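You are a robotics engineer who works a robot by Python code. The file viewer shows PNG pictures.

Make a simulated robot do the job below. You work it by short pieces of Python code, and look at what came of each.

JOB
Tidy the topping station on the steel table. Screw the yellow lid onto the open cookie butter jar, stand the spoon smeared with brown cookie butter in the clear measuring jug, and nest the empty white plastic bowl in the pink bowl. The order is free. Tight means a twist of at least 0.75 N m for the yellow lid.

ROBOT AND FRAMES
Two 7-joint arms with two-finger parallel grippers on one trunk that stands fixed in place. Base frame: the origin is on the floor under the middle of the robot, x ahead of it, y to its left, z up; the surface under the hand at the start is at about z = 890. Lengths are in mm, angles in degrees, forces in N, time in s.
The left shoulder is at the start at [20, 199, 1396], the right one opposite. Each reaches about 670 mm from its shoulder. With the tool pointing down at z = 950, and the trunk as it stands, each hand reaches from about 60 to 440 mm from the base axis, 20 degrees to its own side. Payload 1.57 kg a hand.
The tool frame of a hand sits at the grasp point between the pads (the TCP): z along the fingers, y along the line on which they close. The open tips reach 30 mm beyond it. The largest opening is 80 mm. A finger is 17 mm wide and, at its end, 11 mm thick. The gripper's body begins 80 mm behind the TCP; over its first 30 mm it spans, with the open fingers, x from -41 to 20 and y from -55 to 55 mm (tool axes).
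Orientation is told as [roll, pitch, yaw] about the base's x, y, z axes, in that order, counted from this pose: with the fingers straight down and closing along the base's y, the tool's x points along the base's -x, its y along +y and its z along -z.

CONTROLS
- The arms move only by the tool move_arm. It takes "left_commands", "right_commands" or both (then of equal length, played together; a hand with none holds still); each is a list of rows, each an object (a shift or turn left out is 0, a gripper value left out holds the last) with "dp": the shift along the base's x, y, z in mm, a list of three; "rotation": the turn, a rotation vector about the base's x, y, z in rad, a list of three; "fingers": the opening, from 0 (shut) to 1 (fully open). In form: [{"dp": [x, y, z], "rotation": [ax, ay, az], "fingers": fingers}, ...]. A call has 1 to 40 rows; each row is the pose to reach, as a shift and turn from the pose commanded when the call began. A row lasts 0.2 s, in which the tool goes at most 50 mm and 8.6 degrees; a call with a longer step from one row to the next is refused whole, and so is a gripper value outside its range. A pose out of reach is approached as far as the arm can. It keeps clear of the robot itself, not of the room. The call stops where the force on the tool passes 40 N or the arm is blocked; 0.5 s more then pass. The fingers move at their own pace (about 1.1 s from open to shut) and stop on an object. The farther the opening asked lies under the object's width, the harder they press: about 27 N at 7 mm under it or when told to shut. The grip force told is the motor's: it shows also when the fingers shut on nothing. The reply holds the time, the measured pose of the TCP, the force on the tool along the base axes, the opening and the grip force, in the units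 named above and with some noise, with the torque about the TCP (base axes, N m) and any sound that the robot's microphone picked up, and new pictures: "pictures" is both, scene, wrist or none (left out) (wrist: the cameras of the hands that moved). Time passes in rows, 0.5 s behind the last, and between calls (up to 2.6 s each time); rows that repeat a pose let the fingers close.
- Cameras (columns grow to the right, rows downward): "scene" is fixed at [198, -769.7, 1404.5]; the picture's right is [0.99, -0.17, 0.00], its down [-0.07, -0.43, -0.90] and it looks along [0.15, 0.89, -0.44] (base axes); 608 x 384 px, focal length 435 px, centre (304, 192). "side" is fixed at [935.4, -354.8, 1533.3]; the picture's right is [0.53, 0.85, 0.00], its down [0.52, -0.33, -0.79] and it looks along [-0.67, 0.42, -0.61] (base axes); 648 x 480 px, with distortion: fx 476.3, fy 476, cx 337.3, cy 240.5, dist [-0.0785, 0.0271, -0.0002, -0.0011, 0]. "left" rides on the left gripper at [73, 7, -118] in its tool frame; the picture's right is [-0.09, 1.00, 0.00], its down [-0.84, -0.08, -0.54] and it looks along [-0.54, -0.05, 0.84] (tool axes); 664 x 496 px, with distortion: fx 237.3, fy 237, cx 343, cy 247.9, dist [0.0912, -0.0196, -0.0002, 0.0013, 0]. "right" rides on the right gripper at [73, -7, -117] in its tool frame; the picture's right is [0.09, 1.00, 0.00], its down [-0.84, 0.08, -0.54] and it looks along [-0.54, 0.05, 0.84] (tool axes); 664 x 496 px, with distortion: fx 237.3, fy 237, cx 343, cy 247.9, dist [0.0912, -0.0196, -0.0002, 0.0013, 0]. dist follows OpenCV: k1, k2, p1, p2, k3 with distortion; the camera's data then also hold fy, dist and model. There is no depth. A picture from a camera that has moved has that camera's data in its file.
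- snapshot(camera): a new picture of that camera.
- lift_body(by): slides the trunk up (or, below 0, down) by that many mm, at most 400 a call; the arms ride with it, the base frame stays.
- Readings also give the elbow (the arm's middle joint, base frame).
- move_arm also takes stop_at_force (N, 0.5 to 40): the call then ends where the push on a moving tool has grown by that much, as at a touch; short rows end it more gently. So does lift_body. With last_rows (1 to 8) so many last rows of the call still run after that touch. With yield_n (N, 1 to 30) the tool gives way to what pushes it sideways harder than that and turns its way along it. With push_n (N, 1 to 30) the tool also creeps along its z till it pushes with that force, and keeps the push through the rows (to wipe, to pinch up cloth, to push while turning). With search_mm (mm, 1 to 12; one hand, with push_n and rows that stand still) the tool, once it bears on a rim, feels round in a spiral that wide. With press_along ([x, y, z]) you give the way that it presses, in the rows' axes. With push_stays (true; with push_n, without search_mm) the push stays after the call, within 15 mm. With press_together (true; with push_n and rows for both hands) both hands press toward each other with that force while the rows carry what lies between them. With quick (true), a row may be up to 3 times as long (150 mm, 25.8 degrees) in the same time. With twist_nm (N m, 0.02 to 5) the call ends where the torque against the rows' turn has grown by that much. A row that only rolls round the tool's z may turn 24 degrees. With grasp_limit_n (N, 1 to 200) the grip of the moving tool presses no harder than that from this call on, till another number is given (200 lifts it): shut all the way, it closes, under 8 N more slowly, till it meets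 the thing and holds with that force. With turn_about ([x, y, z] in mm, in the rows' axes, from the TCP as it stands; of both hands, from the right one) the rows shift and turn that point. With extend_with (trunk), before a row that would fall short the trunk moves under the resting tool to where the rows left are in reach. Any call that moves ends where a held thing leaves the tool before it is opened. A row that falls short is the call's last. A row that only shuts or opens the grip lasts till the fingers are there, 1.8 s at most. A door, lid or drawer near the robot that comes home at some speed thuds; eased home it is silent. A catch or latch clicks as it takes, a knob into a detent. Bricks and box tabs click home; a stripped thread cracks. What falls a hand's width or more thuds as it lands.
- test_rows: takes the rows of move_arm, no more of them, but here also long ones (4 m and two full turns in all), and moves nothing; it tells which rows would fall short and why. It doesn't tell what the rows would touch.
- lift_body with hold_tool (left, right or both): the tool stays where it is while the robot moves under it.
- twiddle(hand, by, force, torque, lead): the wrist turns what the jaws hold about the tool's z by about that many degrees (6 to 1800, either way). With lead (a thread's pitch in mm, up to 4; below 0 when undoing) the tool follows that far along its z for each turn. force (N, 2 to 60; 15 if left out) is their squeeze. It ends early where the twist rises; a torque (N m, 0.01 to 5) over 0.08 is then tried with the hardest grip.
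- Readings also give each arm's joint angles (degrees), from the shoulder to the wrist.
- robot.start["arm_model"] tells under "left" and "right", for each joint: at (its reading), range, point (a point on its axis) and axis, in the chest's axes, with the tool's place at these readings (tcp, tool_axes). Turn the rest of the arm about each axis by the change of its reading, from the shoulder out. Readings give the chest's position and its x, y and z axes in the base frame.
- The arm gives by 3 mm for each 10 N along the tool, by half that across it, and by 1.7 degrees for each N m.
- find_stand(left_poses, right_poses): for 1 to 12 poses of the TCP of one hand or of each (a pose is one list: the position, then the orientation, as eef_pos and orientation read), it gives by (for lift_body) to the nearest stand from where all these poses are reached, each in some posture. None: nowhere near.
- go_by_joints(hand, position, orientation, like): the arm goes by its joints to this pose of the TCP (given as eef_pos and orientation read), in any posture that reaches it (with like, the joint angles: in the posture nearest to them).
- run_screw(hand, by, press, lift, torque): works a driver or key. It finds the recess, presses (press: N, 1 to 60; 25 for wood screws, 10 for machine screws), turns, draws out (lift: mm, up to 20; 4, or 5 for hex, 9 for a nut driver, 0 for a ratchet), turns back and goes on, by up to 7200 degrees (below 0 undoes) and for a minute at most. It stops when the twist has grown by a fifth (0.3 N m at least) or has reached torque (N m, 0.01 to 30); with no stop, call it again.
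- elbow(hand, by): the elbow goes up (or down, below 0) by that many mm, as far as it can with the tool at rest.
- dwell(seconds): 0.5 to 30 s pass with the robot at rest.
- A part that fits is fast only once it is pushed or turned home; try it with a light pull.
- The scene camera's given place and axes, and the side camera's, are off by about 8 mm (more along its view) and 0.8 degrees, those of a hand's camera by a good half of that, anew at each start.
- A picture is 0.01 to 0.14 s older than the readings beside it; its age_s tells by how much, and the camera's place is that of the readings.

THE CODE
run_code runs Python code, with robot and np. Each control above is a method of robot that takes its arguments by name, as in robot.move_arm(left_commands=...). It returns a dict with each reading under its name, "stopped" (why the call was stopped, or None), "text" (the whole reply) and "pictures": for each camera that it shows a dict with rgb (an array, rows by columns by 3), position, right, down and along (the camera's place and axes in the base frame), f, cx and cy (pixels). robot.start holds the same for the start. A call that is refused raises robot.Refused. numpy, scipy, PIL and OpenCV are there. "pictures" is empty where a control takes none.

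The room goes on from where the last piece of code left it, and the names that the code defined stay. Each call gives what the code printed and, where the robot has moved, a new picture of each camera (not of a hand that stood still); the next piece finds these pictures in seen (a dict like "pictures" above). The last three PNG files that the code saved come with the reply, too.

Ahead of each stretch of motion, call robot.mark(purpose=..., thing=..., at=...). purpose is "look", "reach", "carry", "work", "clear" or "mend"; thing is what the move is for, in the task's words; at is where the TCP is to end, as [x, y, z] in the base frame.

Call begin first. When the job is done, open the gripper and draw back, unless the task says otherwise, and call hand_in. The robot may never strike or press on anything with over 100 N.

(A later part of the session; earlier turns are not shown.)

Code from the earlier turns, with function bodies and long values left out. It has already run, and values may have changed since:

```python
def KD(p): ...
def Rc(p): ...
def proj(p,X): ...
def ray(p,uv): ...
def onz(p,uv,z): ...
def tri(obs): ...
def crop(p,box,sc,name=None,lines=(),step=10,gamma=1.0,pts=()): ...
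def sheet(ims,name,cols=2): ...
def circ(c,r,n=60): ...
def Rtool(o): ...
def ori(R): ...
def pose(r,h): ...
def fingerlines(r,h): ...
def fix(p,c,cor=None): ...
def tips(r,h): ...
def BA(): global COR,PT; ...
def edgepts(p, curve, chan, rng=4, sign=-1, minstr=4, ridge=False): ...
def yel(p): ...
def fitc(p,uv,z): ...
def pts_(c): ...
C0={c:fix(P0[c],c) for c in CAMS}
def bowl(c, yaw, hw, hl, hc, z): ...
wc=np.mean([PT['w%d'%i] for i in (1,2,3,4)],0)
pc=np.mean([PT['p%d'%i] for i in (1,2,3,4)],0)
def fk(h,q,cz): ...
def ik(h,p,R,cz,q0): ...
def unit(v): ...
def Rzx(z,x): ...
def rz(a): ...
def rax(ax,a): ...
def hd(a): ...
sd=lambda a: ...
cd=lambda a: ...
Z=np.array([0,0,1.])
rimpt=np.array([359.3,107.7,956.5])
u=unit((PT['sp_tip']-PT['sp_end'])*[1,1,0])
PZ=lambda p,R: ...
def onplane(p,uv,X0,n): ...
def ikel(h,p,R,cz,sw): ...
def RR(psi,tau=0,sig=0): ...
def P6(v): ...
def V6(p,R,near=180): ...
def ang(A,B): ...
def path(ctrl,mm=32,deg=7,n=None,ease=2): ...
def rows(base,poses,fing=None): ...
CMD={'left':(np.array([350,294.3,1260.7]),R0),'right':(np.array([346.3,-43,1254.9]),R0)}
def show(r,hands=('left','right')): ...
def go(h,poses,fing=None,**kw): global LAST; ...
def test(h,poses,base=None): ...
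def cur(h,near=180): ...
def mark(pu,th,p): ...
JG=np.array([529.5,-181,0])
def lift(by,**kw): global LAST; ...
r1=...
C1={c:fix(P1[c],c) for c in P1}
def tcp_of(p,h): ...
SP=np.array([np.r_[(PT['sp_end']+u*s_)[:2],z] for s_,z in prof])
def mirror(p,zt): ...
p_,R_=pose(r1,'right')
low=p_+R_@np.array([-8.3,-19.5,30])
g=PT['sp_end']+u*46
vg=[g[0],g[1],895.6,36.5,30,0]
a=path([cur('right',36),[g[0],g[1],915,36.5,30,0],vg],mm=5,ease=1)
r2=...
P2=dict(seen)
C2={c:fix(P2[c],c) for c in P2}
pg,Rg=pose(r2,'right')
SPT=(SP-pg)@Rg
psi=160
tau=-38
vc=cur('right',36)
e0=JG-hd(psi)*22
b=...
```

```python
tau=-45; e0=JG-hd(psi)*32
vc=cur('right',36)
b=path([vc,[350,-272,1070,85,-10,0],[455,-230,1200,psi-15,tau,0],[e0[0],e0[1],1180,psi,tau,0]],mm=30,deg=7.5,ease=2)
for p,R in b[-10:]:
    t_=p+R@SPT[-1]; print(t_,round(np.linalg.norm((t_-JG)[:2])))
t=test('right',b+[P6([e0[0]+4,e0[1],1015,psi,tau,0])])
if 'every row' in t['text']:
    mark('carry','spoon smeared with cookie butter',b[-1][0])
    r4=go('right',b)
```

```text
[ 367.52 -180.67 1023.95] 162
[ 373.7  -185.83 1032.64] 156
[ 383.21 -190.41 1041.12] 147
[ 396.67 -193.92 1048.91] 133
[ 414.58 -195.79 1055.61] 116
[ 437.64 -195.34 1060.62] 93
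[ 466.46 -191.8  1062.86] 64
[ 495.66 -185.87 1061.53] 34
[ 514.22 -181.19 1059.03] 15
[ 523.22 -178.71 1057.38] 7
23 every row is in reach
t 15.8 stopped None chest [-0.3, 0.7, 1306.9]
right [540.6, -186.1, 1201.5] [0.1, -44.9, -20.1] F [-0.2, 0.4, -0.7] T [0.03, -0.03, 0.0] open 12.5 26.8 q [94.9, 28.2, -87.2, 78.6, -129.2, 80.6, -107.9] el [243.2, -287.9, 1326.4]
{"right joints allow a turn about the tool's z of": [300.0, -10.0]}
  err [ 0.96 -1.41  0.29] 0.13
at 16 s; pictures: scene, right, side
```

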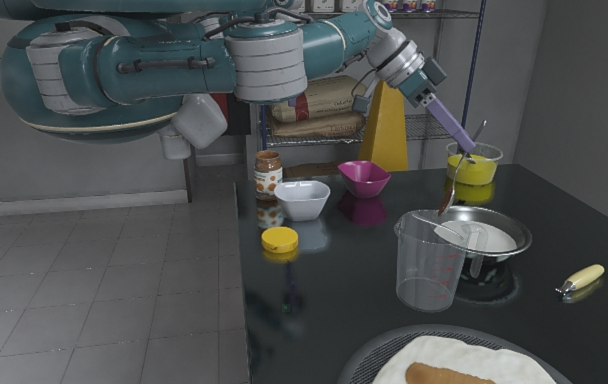

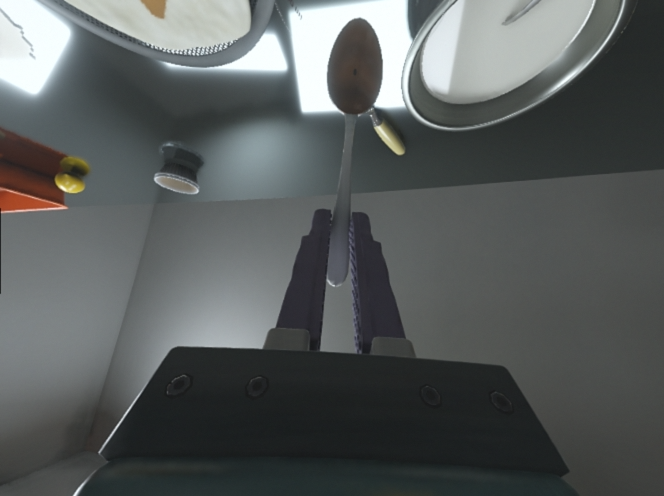

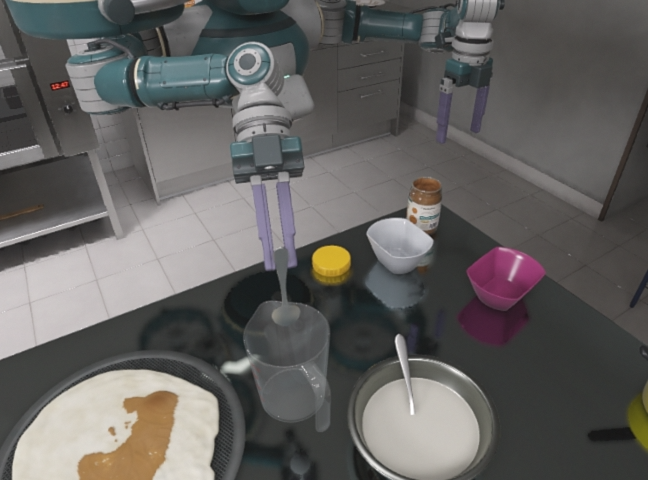

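```python
P4=dict(seen); C4={c:fix(P4[c],c) for c in P4}
p4,R4=pose(r4,'right')
piv=np.array([-4,0,27.5])
for a_ in (0,2,4,5,6,8):
    T_=(SPT-piv)@rax([0,1,0],-a_).T+piv; print(a_,proj(C4['right'],p4+R4@T_[-1]),p4+R4@T_[-1])
SPT2=(SPT-piv)@rax([0,1,0],-5).T+piv
L=[p4+SPT2@R4.T,circ([529.5,-181,1035],58),circ([529.5,-181,892],49)]
sheet([crop(C4['side'],(230,230,345,440),5,gamma=.7,lines=L),crop(C4['scene'],(385,110,510,320),5,gamma=.7,lines=L)],'b.png',2)
```

```text
0 [[356.73   8.8 ]] [ 524.01 -179.86 1057.7 ]
2 [[355.89  15.89]] [ 528.2  -181.39 1056.38]
4 [[355.09  22.83]] [ 532.44 -182.93 1055.22]
5 [[354.69  26.25]] [ 534.57 -183.71 1054.7 ]
6 [[354.31  29.63]] [ 536.7  -184.49 1054.22]
8 [[353.55  36.28]] [ 541.   -186.05 1053.38]
at 16 s; pictures: b.png
```

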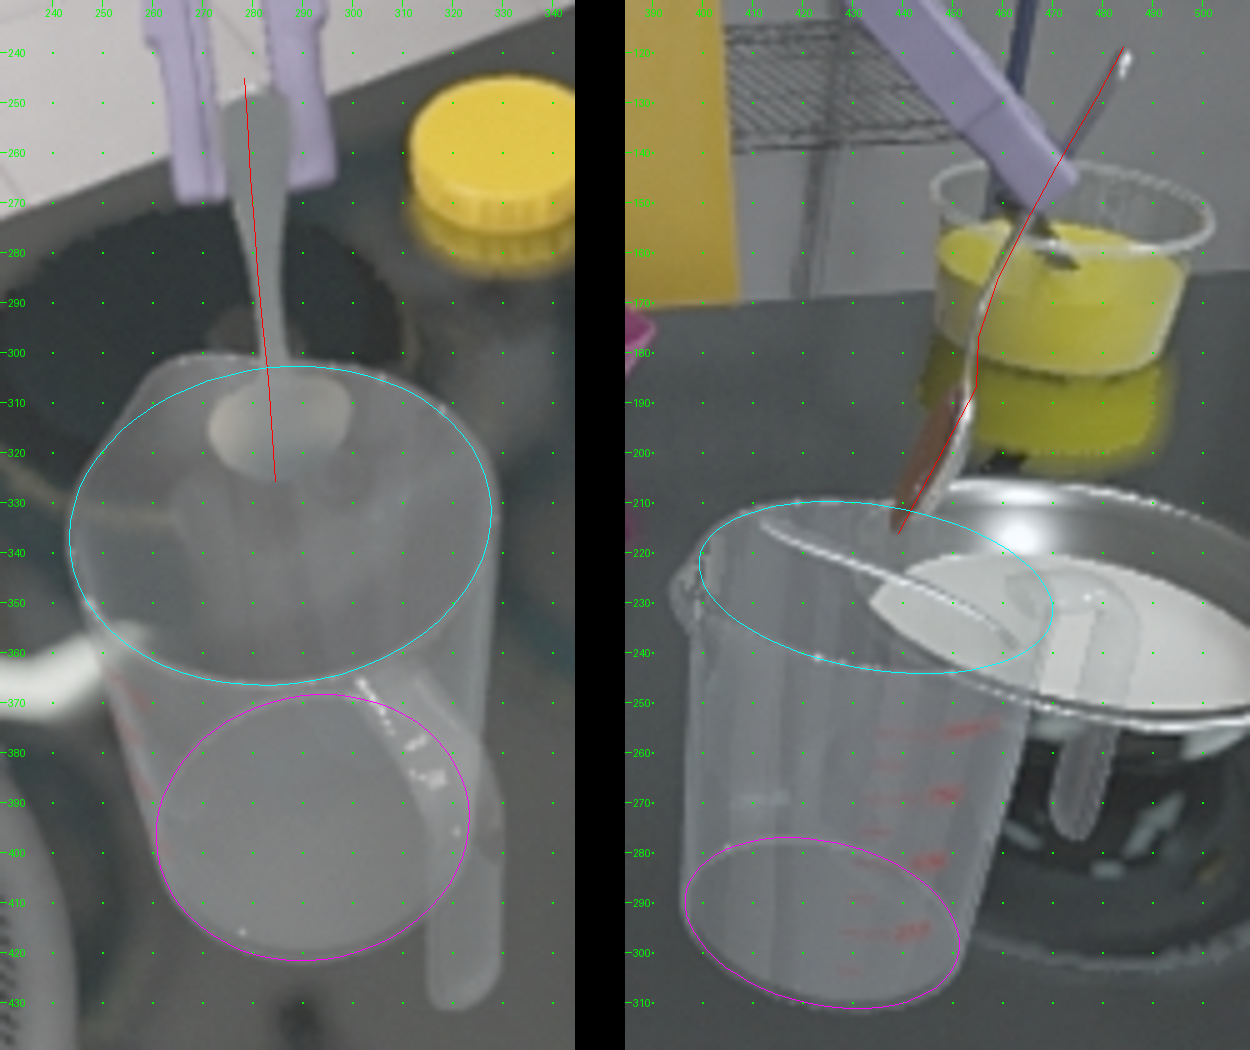

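```python
e1=JG-hd(psi)*34
vf=[e1[0],e1[1],1017,psi,tau,0]
mark('carry','spoon smeared with cookie butter',P6(vf)[0])
r=go('right',path([cur('right'),[e1[0],e1[1],1032,psi,tau,0]],mm=24))
if not r['stopped']:
    r5=go('right',path([cur('right'),vf],mm=2.5,ease=0),stop_at_force=2)
```

```text
t 18.0 stopped None chest [-0.3, 0.7, 1306.9]
right [540.8, -184.9, 1053.0] [0.2, -44.9, -20.2] F [0.1, -0.2, -0.1] T [0.0, 0.02, 0.01] open 12.5 27.4 q [77.8, 25.9, -95.2, 73.6, -143.9, 65.9, -95.3] el [238.8, -281.2, 1256.6]
{"right joints allow a turn about the tool's z of": [280.0, -90.0]}
  err [-0.72  0.47 -0.21] 0.18
t 19.8 stopped stopped in row 6 (right hand): the force on the tool changed by as much as was asked; the commanded pose now lies on the row's line, as far along as the tool got chest [-0.3, 0.7, 1306.8]
right [541.3, -185.8, 1039.4] [0.3, -44.7, -20.2] F [-0.3, 0.3, -0.6] T [0.01, -0.02, 0.05] open 12.5 27.0 q [76.3, 24.9, -95.7, 71.0, -144.9, 63.8, -94.9] el [237.1, -275.1, 1250.0]
{"right joints allow a turn about the tool's z of": [280.0, -90.0], 'stopped in row 6 (right hand)': "the force on the tool changed by as much as was asked; the commanded pose now lies on the row's line, as far along as the tool got"}
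  err [-0.22 -0.43  1.19] 0.37
at 20 s; pictures: scene, right, side
```

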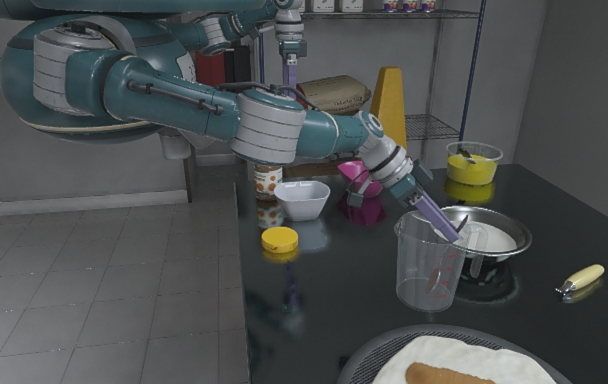

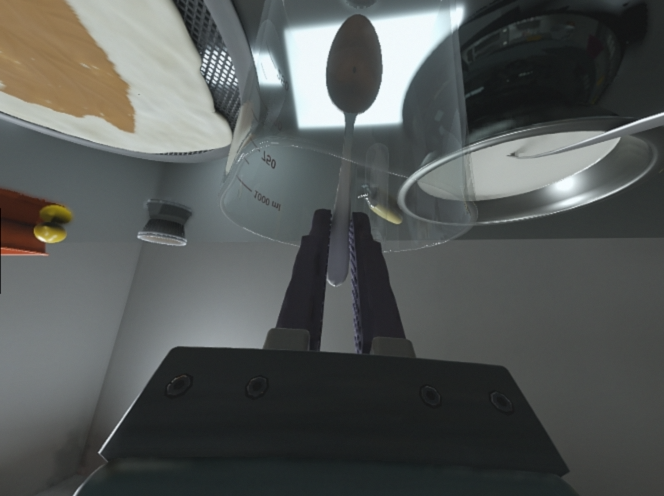

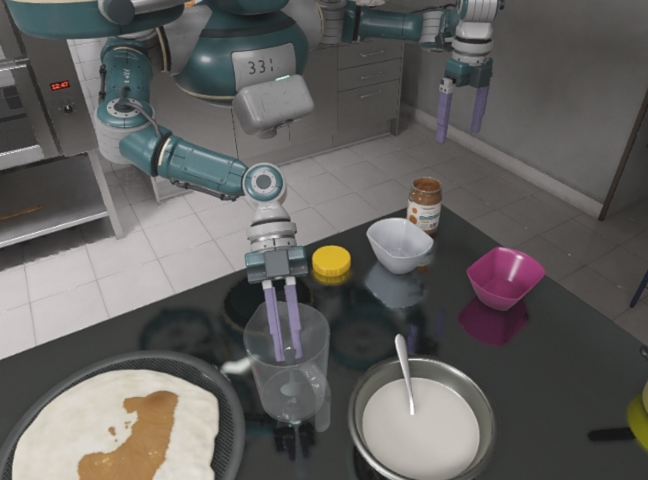

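```python
vc=cur('right'); back=vc.copy(); back[:3]-=CMD['right'][1][:,2]*120
vpark=[390,-190,1120,130,-10,0]
a=path([vc,back,vpark],mm=30,deg=7,ease=3)
t=test('right',a)
mark('clear','spoon smeared with cookie butter',a[-1][0])
r=go('right',[CMD['right']]*2,0.33)
if 'every row' in t['text']:
    r6=go('right',a,[.33]*5+list(np.linspace(.4,1,len(a)-5)))
```

```text
12 every row is in reach
t 20.8 stopped None chest [-0.3, 0.7, 1306.9]
right [540.8, -185.4, 1039.4] [0.3, -44.7, -20.2] F [0.1, -0.5, 0.6] T [-0.02, 0.03, 0.03] open 26.5 0.1 q [76.3, 25.0, -95.7, 71.2, -144.9, 64.0, -94.8] el [237.1, -275.1, 1250.0]
{'left_mean force': [-0.02, 0.21, -0.13], 'right_mean force': [-0.08, 0.08, 0.05], "right joints allow a turn about the tool's z of": [280.0, -90.0]}
  err [-0.5  0.4  0. ] 0.0
t 23.5 stopped None chest [-0.1, -0.8, 1309.2]
right [387.4, -186.5, 1149.4] [-0.1, -10.3, -49.8] F [-0.2, -0.5, 0.0] T [0.03, -0.03, 0.01] open 79.7 0.1 q [91.0, 38.2, -80.4, 95.4, -98.3, 103.1, -74.7] el [224.7, -325.2, 1316.9]
{"right joints allow a turn about the tool's z of": [250.0, -90.0]}
  err [ 0.75 -0.49 -0.14] 0.36
at 24 s; pictures: scene, right, side
```

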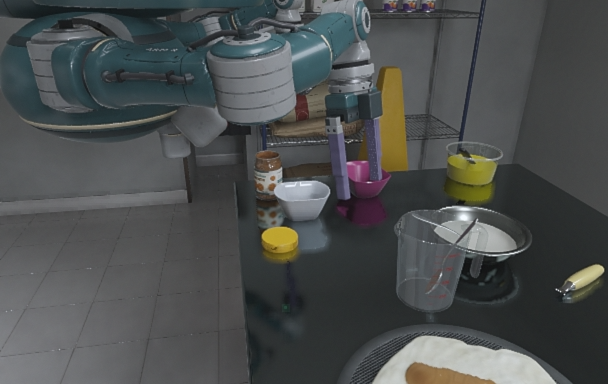

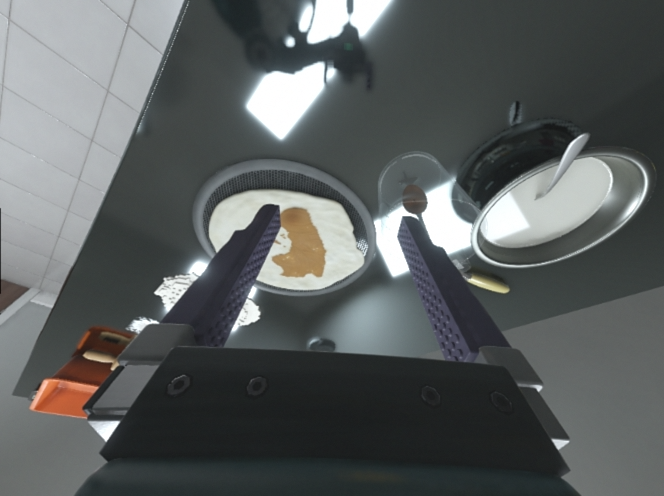

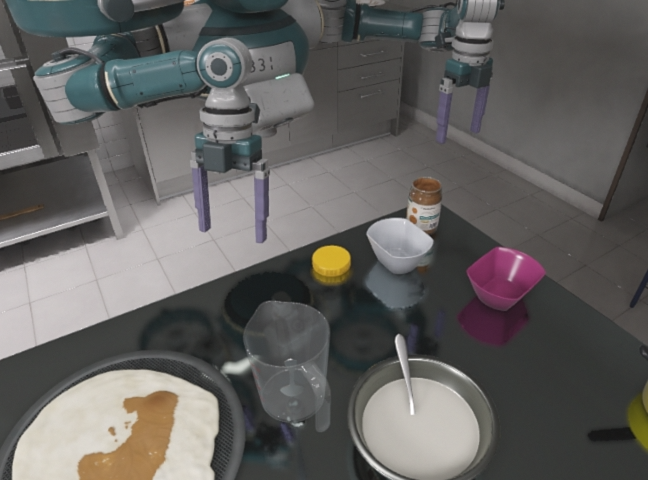

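```python
sig=18.5
zt=RR(180,0,sig)[:,2]
vpre=np.r_[rimpt-zt*25,180,0,sig]; v1=np.r_[rimpt-zt*90,180,0,sig]; v1[1]+=25
a=path([cur('left'),v1,vpre],mm=36)
t=test('left',a)
if 'every row' in t['text']:
    mark('reach','white plastic bowl',P6(vpre)[0])
    r7=go('left',a,list(np.linspace(.9,.3,len(a))))
```

```text
10 every row is in reach
t 25.9 stopped None chest [-0.6, 0.2, 1303.6]
left [357.7, 89.7, 1009.6] [18.6, 0.1, 0.2] F [0.0, 0.2, -0.4] T [-0.02, 0.03, 0.0] open 24.2 0.1 q [77.9, 9.8, -95.9, 76.3, 73.3, -96.9, 68.3] el [251.8, 214.2, 1251.9]
{"left joints allow a turn about the tool's z of": [240.0, -110.0]}
  err [-1.6  -0.55  0.94] 0.24
at 26 s; pictures: scene, left, side
```

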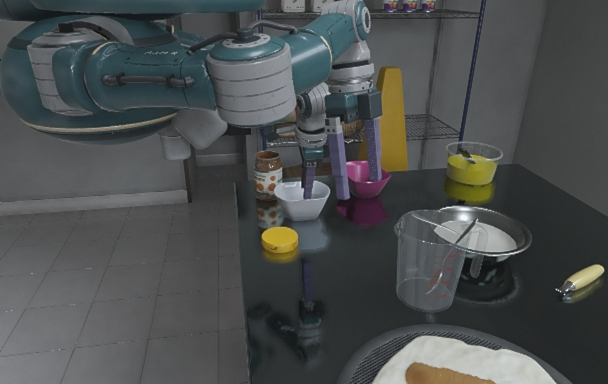

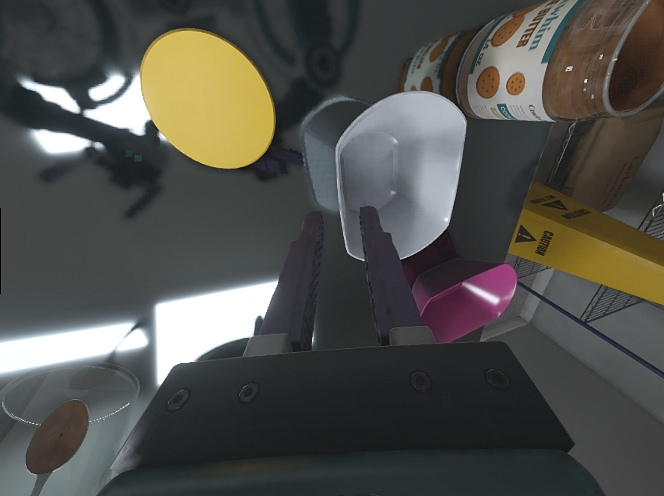

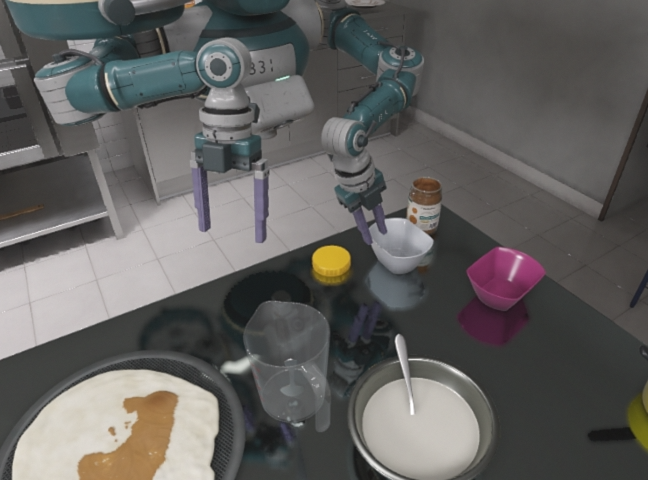

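```python
P7=dict(seen); C7={c:fix(P7[c],c) for c in P7}
lid=PT['lid'];jar=PT['jar']
print(tcp_of(P7['left'],'left')[0],CMD['left'][0])
L=[bowl(wc,0,52,68,44,956.5),bowl(wc,0,30,39.5,26,893),bowl(pc,101.5,54.5,74,51,950.7),circ(lid,38.3),circ(jar,32)]+fingerlines(r7,'left')
crop(C7['left'],(125,0,664,350),3,'a.png',lines=L,step=20)
for nm,Cx in (('7',C7['left']),('1',C1['left']),('0',C0['left'])):
    e,i=edgepts(Cx,circ(lid,38),yel(Cx)); 
    for z in (907,908.5,910): print(nm,z,fitc(Cx,e,z))
```

```text
[ 358.47   91.21 1007.54] [ 359.3    90.25 1008.66]
7 907 (array([289.97,  39.13,  38.88]), np.float64(0.241601677985752))
7 908.5 (array([289.95,  39.28,  38.61]), np.float64(0.2399152985973504))
7 910 (array([289.92,  39.43,  38.34]), np.float64(0.2382290045938331))
1 907 (array([290.08,  40.37,  38.26]), np.float64(0.3792047714080338))
1 908.5 (array([290.04,  41.41,  38.11]), np.float64(0.3776886802314582))
1 910 (array([289.99,  42.45,  37.96]), np.float64(0.37617264222484076))
0 907 (array([289.81,  37.11,  38.52]), np.float64(0.3473768192051882))
0 908.5 (array([289.77,  37.95,  38.39]), np.float64(0.346272035726633))
0 910 (array([289.73,  38.79,  38.27]), np.float64(0.3451672494705306))
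at 26 s; pictures: a.png
```

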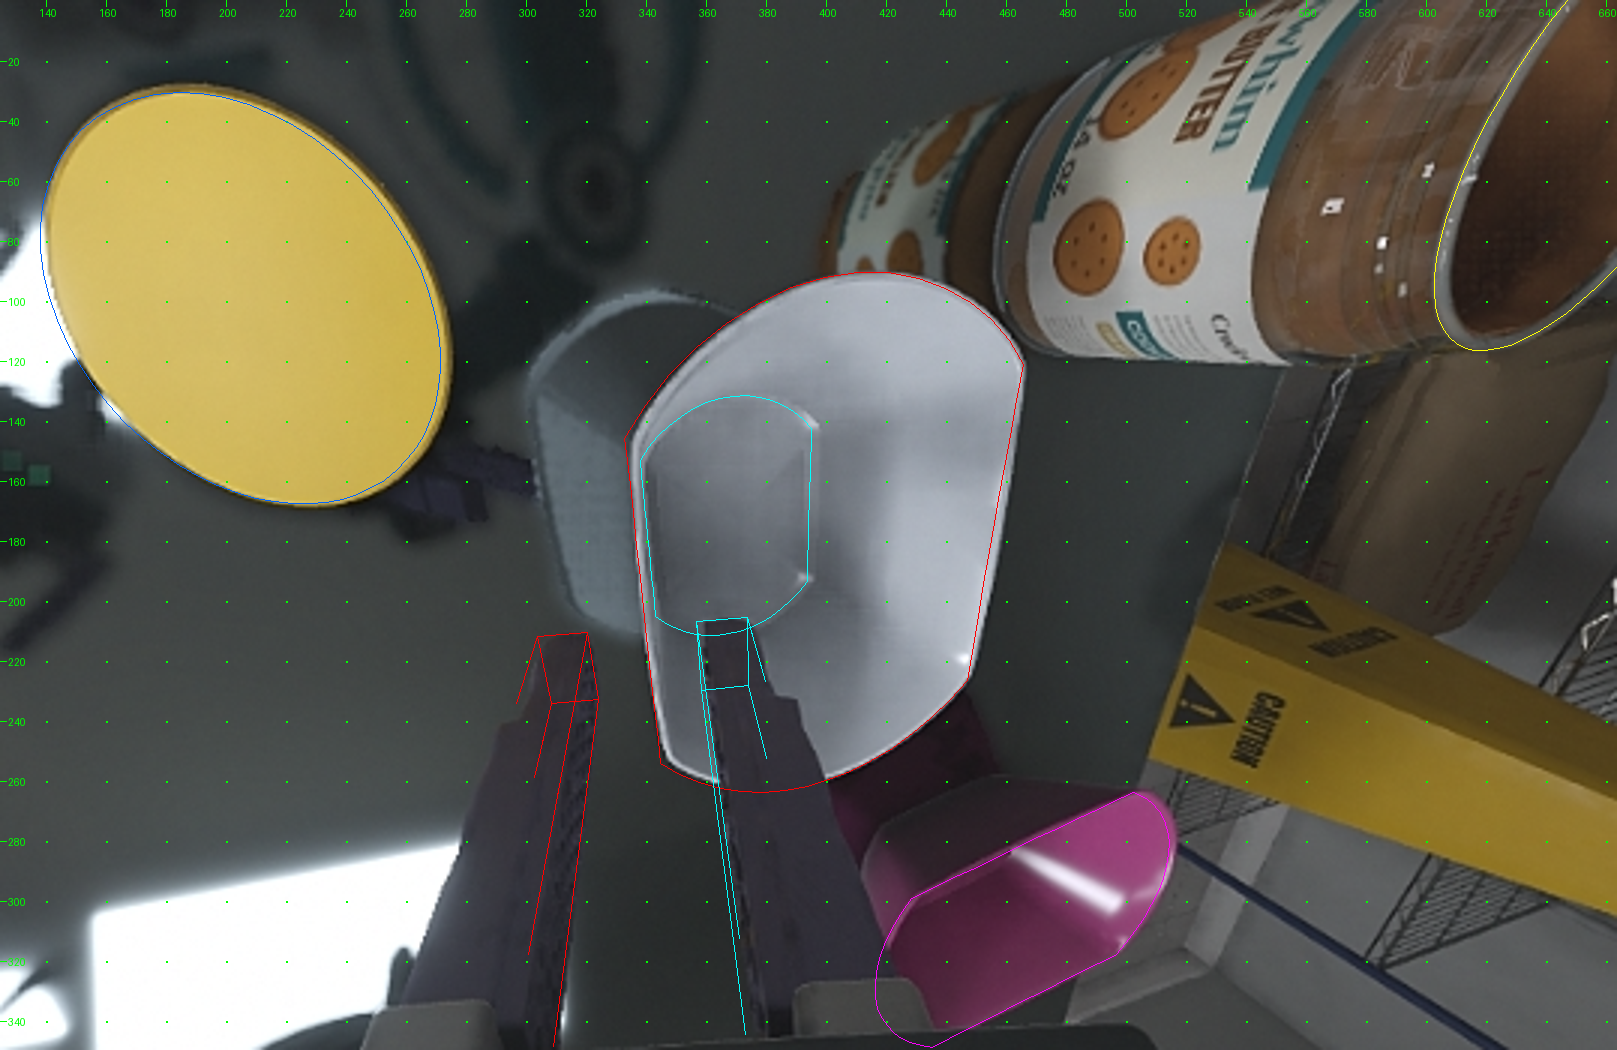

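```python
vg=np.r_[rimpt+[0,.6,0]+zt*15.5,180,0,sig]
mark('reach','white plastic bowl',P6(vg)[0])
a=path([cur('left'),vg],mm=14,ease=1)
r8=go('left',a+[a[-1]]*2,[.3]*(len(a)+1)+[0])
```

```text
t 28.0 stopped None chest [-0.6, 0.3, 1303.6]
left [358.3, 104.5, 971.8] [18.5, 0.1, 0.2] F [-0.3, 0.4, 0.1] T [-0.01, 0.0, 0.0] open 1.3 27.3 q [73.6, 11.3, -98.0, 74.5, 69.7, -92.3, 66.9] el [246.3, 221.7, 1232.0]
{'left_mean force': [-0.17, 0.06, -0.14], 'right_mean force': [0.11, -0.21, 0.28], "left joints allow a turn about the tool's z of": [240.0, -110.0]}
  err [-1.    0.8   1.55] 0.22
at 28 s; pictures: scene, left, side
```

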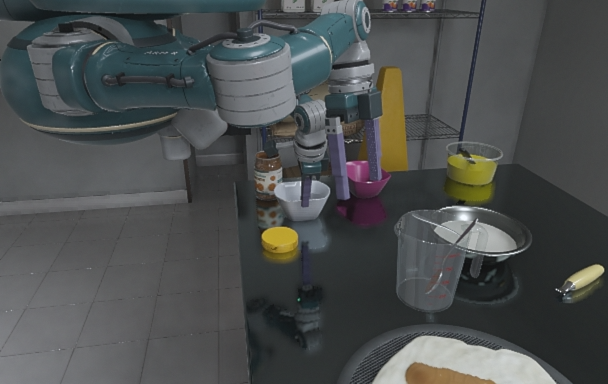

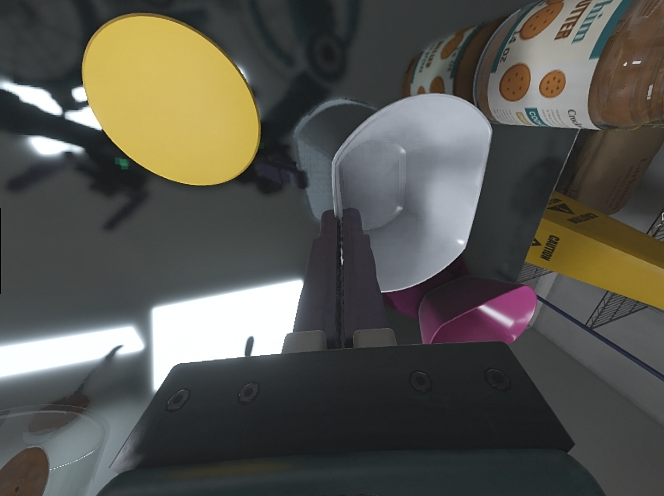

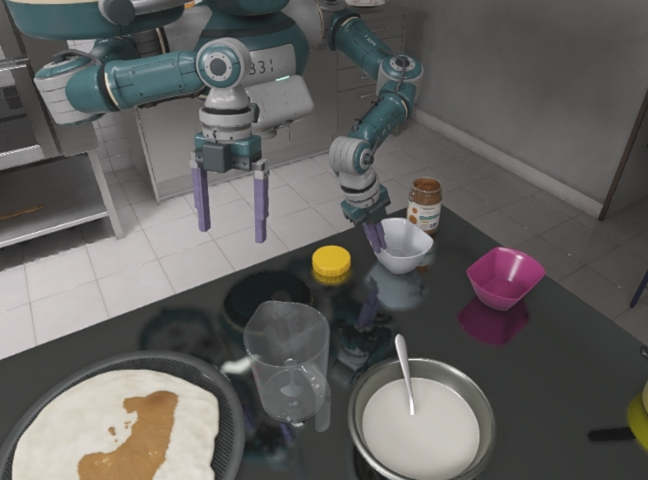

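```python
P8=dict(seen); C8={c:fix(P8[c],c) for c in P8}
e,i=edgepts(C8['left'],circ(lid+[0,1,0],38.3),yel(C8['left']),rng=6); print(fitc(C8['left'],e,908.5), tcp_of(P8['left'],'left')[0])
vc=cur('left'); dyaw=-78.3
off=rz(dyaw)@((vc[:3]-wc-[0,.6,0])*[1,1,0])
vplace=np.r_[pc[:2]+off[:2],vc[2]+3,180+dyaw,0,sig]; print(vplace)
vab=vplace+[0,0,68,0,0,0]
a=path([vc,vc+[5,0,85,0,0,0],vplace+[-10,-5,115,0,0,0],vab],mm=28,deg=7,ease=2)
WT=(np.vstack([bowl(wc,0,30,39.5,26,890)])-CMD['left'][0])@CMD['left'][1]
for p,R in a:
    W=p+WT@R.T; print(W.mean(0).round(),end=' ')
t=test('left',a+[P6(vplace)])
if 'every row' in t['text']:
    mark('carry','white plastic bowl',P6(vplace)[0])
    r9=go('left',a)
```

```text
(array([289.82,  40.04,  38.4 ]), np.float64(0.2572544842737578)) [357.45 104.84 970.68]
[500.83 256.98 944.8  101.7    0.    18.5 ]
[361. 159. 899.] [364. 161. 917.] [375. 168. 943.] [393. 179. 963.] [410. 190. 975.] [426. 200. 983.] [442. 209. 988.] [458. 218. 992.] [473. 227. 994.] [488. 235. 996.] [503. 243. 995.] [518. 251. 993.] [533. 259. 984.] [543. 264. 970.] [545. 266. 961.] 16 every row is in reach
t 31.5 stopped None chest [-0.7, 0.3, 1304.0]
left [491.3, 253.4, 1041.1] [18.3, 0.2, -78.1] F [0.1, 0.2, -1.5] T [0.01, 0.05, 0.0] open 1.3 26.8 q [84.1, 37.5, -96.0, 66.5, 76.2, -66.0, -44.8] el [222.9, 323.2, 1285.7]
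{"left joints allow a turn about the tool's z of": [120.0, -220.0]}
  err [-0.21 -1.65 -0.15] 0.35
at 31 s; pictures: scene, left, side
```

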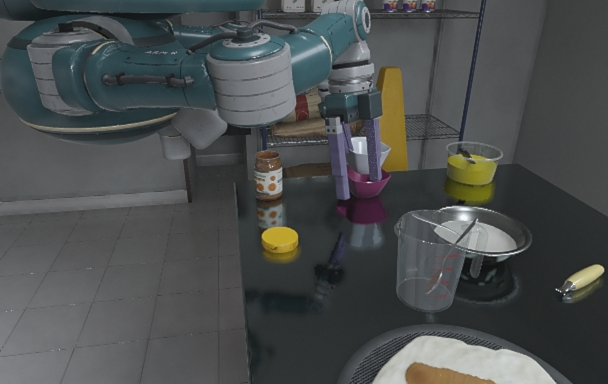

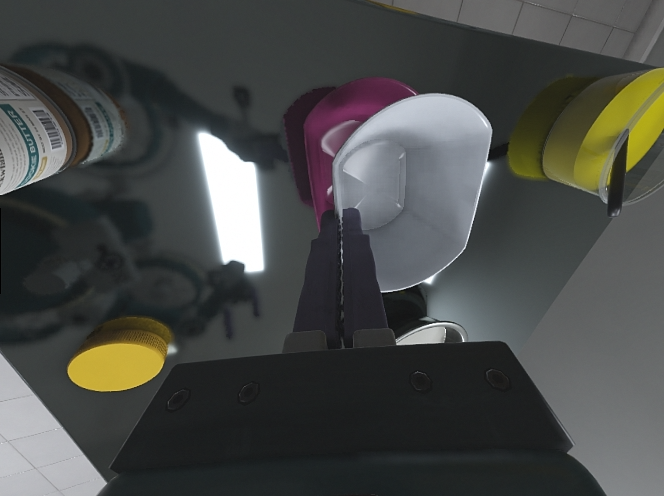

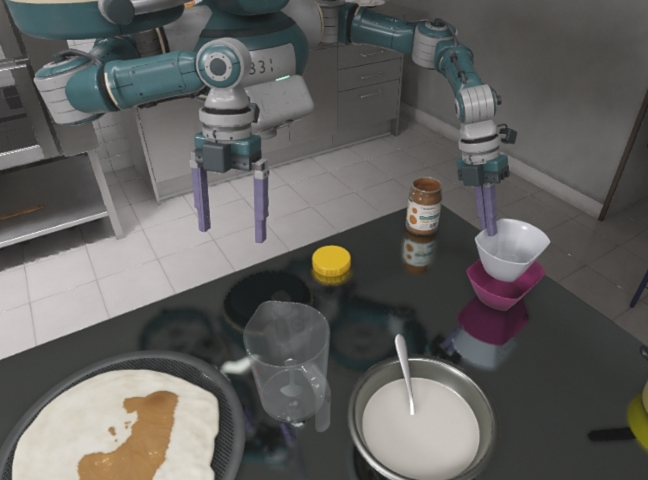

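```python
P9=dict(seen); C9={c:fix(P9[c],c) for c in P9}
L=[bowl(pc,101.7,52,68,44,956.5+70.5),bowl(pc,101.7,30,39.5,26,891+70.5),bowl(pc,101.5,54.5,74,51,950.7)]
sheet([crop(C9['left'],(280,65,510,305),4,lines=L,gamma=.7),crop(C9['side'],(455,200,565,320),8,lines=L)],'a.png')
```

```text
at 31 s; pictures: a.png
```

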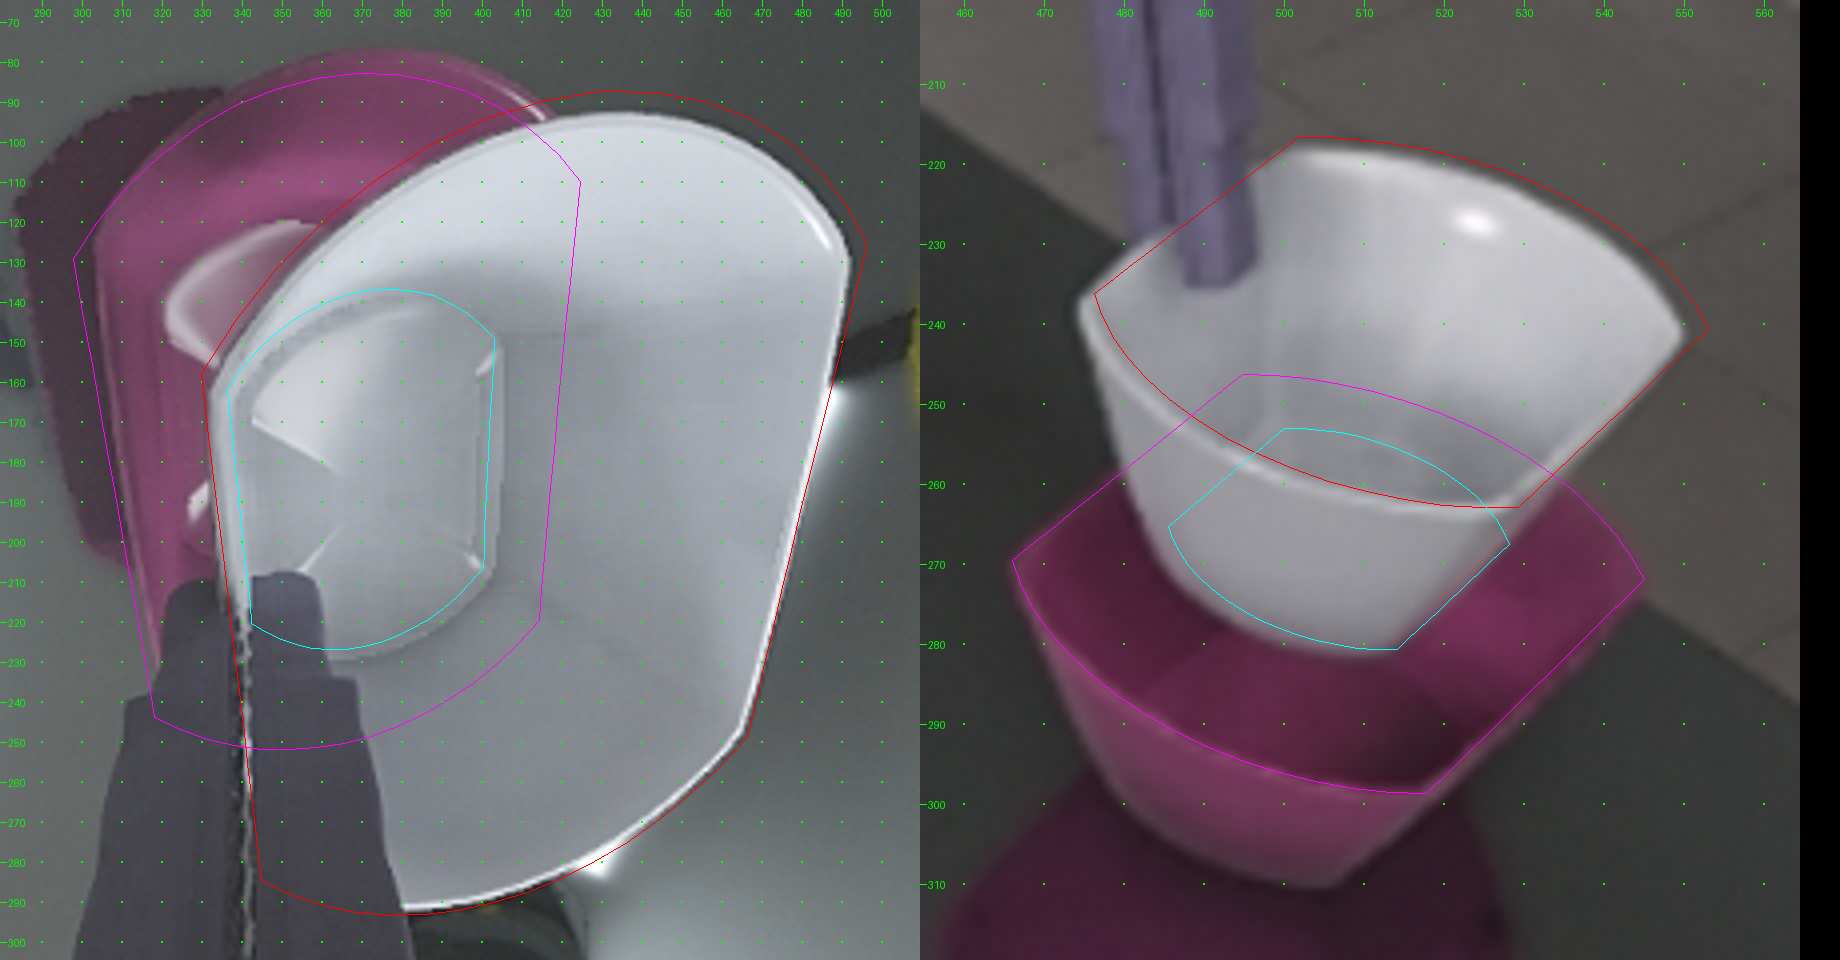

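```python
vp=vplace.copy(); vp[:3]+=hd(11.7)*1.5+hd(101.7)*3.3
mark('carry','white plastic bowl',P6(np.r_[vp[:2],950,vp[3:]])[0])
r=go('left',path([cur('left',100),np.r_[vp[:2],995,vp[3:]],np.r_[vp[:2],961,vp[3:]]],mm=16))
if not r['stopped']:
    r10=go('left',path([cur('left',100),np.r_[vp[:2],946,vp[3:]]],mm=2,ease=0),stop_at_force=2)
```

```text
t 32.9 stopped None chest [-0.7, 0.2, 1304.0]
left [491.3, 259.6, 989.8] [18.3, 0.2, -78.0] F [0.0, 0.1, -0.6] T [-0.02, 0.03, 0.0] open 1.3 27.1 q [76.9, 34.5, -96.2, 59.6, 74.0, -59.0, -46.5] el [224.6, 314.8, 1256.6]
{"left joints allow a turn about the tool's z of": [120.0, -220.0]}
  err [-1.01  1.01  0.35] 0.41
t 34.6 stopped stopped in row 6 (left hand): the force on the tool changed by as much as was asked; the commanded pose now lies on the row's line, as far along as the tool got chest [-0.7, 0.3, 1303.9]
left [493.3, 258.2, 982.6] [18.5, 0.2, -78.0] F [0.0, 0.7, -0.2] T [0.0, 0.02, 0.02] open 1.3 27.5 q [75.9, 33.8, -96.1, 58.3, 73.8, -58.1, -46.8] el [226.4, 309.1, 1253.0]
{"left joints allow a turn about the tool's z of": [120.0, -230.0], 'stopped in row 6 (left hand)': "the force on the tool changed by as much as was asked; the commanded pose now lies on the row's line, as far along as the tool got"}
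  err [ 0.99 -0.39  8.15] 0.36
at 35 s; pictures: scene, left, side
```

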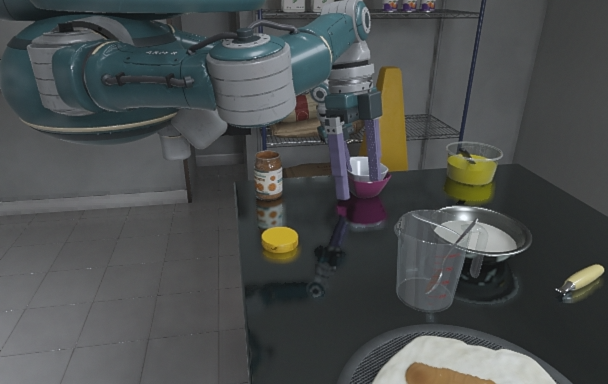

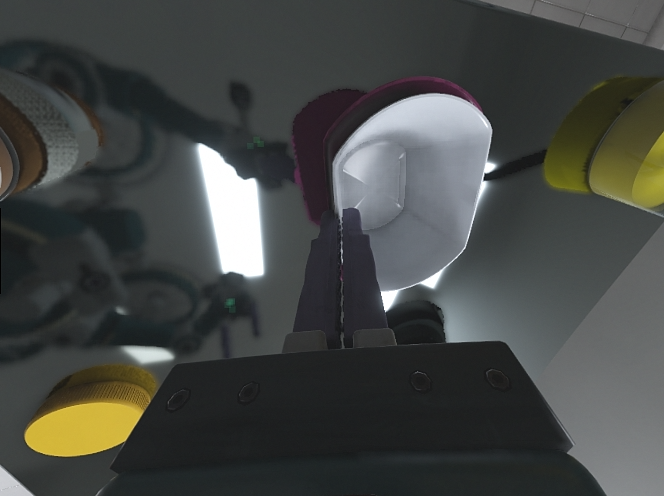

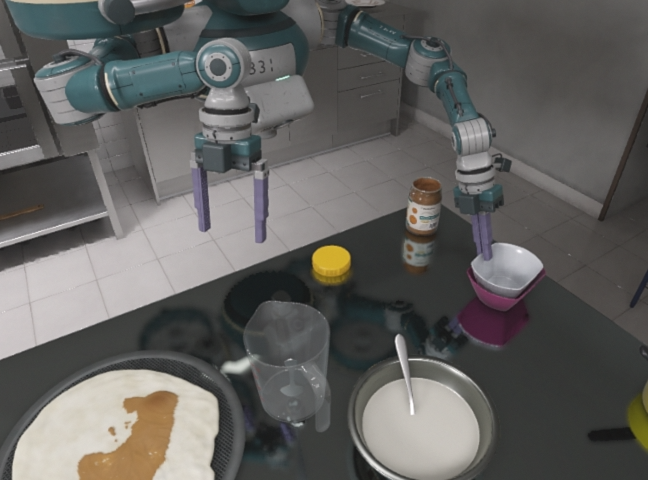

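```python
CMD['left']=P6(np.r_[vp[:2],954,vp[3:]])
vc=cur('left',100); v1=vc+[0,0,2.5,0,0,0]
up=v1.copy(); up[:3]-=CMD['left'][1][:,2]*55
mark('clear','white plastic bowl',P6(up)[0])
a=[P6(v1)]*3+path([v1,up],mm=22,ease=1)
r11=go('left',a,0.17)
```

```text
t 36.4 stopped None chest [-0.6, 0.3, 1304.0]
left [475.1, 254.9, 1037.0] [18.4, 0.3, -78.5] F [0.3, 0.4, 0.0] T [-0.01, 0.02, 0.01] open 13.4 0.0 q [82.6, 42.1, -94.6, 75.2, 72.8, -66.9, -40.7] el [212.2, 338.3, 1277.0]
{"left joints allow a turn about the tool's z of": [130.0, -220.0]}
  err [-0.12 -0.15 -0.11] 0.37
at 36 s; pictures: scene, left, side
```

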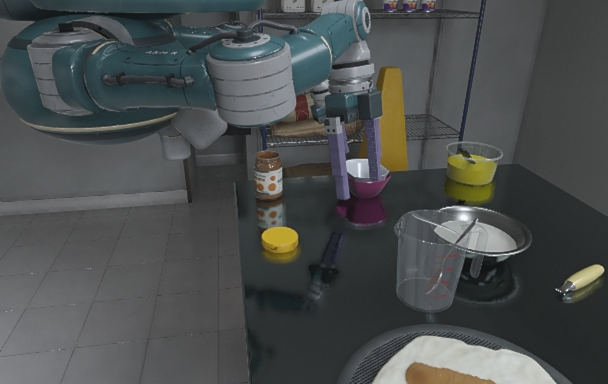

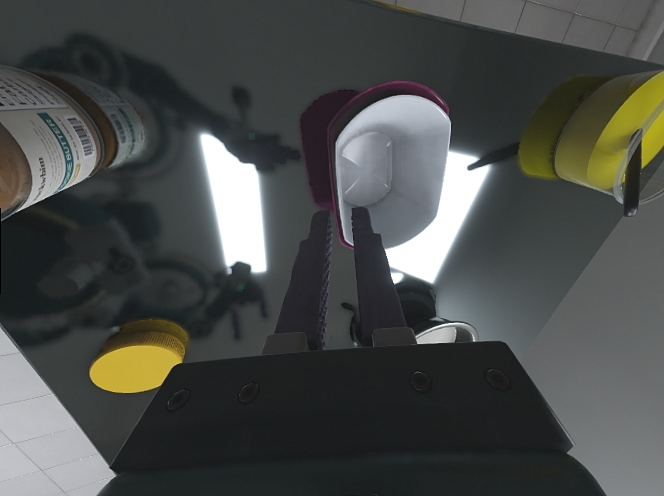

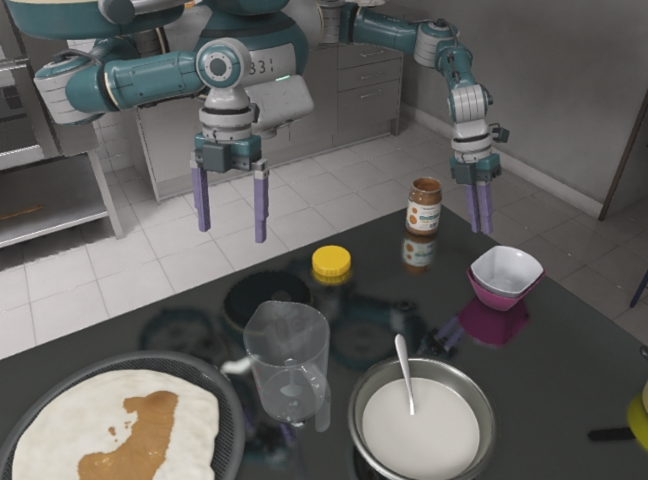

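```python
P11=dict(seen); C11={c:fix(P11[c],c) for c in P11}
pc2=pc+[1.5,1,0]
L=[bowl(pc2,101.7,52,67.5,44,956.5+3.5),bowl(pc2,101.5,54.5,76,51,950.7)]
sheet([crop(C11['left'],(300,65,480,265),4,lines=L,gamma=.7),crop(C11['side'],(455,225,565,320),8,lines=L)],'n.png')
vc=cur('left',100)
for dz in (-100,-110,-125):
  for ps_ in (240,):
    bL=(CMD['left'][0]+dz*Z,CMD['left'][1]); bR=(CMD['right'][0]+dz*Z,CMD['right'][1])
    vr=V6(*bR)
    Ls=[[390,150,915,170,0,9],[290,39,925,ps_,0,0],[290,39,893,ps_,0,0],[290,80,1000,ps_,0,0],[290,180,1035,ps_+20,0,0],[290,284,1025,290,0,0]]
    Rs_=[bR]*len(Ls); Ls=[P6(v) for v in Ls]
    d=path([vr,[340,-60,1000,110,20,0],[275,130,975,80,70,0],[280,225,953,80,75,0]],n=8,ease=0)+[P6([293,302,933,80,75,0])]
    Ls+= [Ls[-1]]*len(d); Rs_+=d
    tw=[P6([290,284,993,a_,0,0]) for a_ in range(290,-41,-30)]
    Ls+=tw; Rs_+=[d[-1]]*len(tw)
    print(dz,len(Ls),robot.test_rows(left_commands=rows(bL,Ls),right_commands=rows(bR,Rs_))['text'])
```

```text
-100 27 left hand would fall short: row 5, 6, 7, 8, 9, 10, 11, 12, 13, 14, 15, 16, 17, 18, 19, 20, 21, 22, 23, 24, 25, 26, 27 (row 5: the arm would meet the robot's body; short by 57.0 mm and 11.0 degrees; another posture of the arm reaches the last pose; with extend_with the robot looks for a place from which the rows are in reach)
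-110 27 left hand would fall short: row 5, 6, 7, 8, 9, 10, 11, 12, 13, 14, 15, 16, 17, 18, 19, 20, 21, 22, 23, 24, 25, 26, 27 (row 5: the arm would meet the robot's body; short by 70.0 mm and 13.0 degrees; another posture of the arm reaches the last pose; with extend_with the robot looks for a place from which the rows are in reach)
-125 27 left hand would fall short: row 5, 6, 7, 8, 9, 10, 11, 12, 13, 14, 15, 16, 17, 27 (row 5: the arm would meet the robot's body; short by 73.0 mm and 14.0 degrees; the last pose is in reach with the trunk moved by 50.0 mm; with extend_with the robot looks for a place from which the rows are in reach)
right hand would fall short: row 15 (row 15: the arm would meet the other arm; short by 13.0 mm and 0.0 degrees; another posture of the arm reaches the last pose; with extend_with the robot looks for a place from which the rows are in reach)
at 36 s; pictures: scene, side, n.png
```

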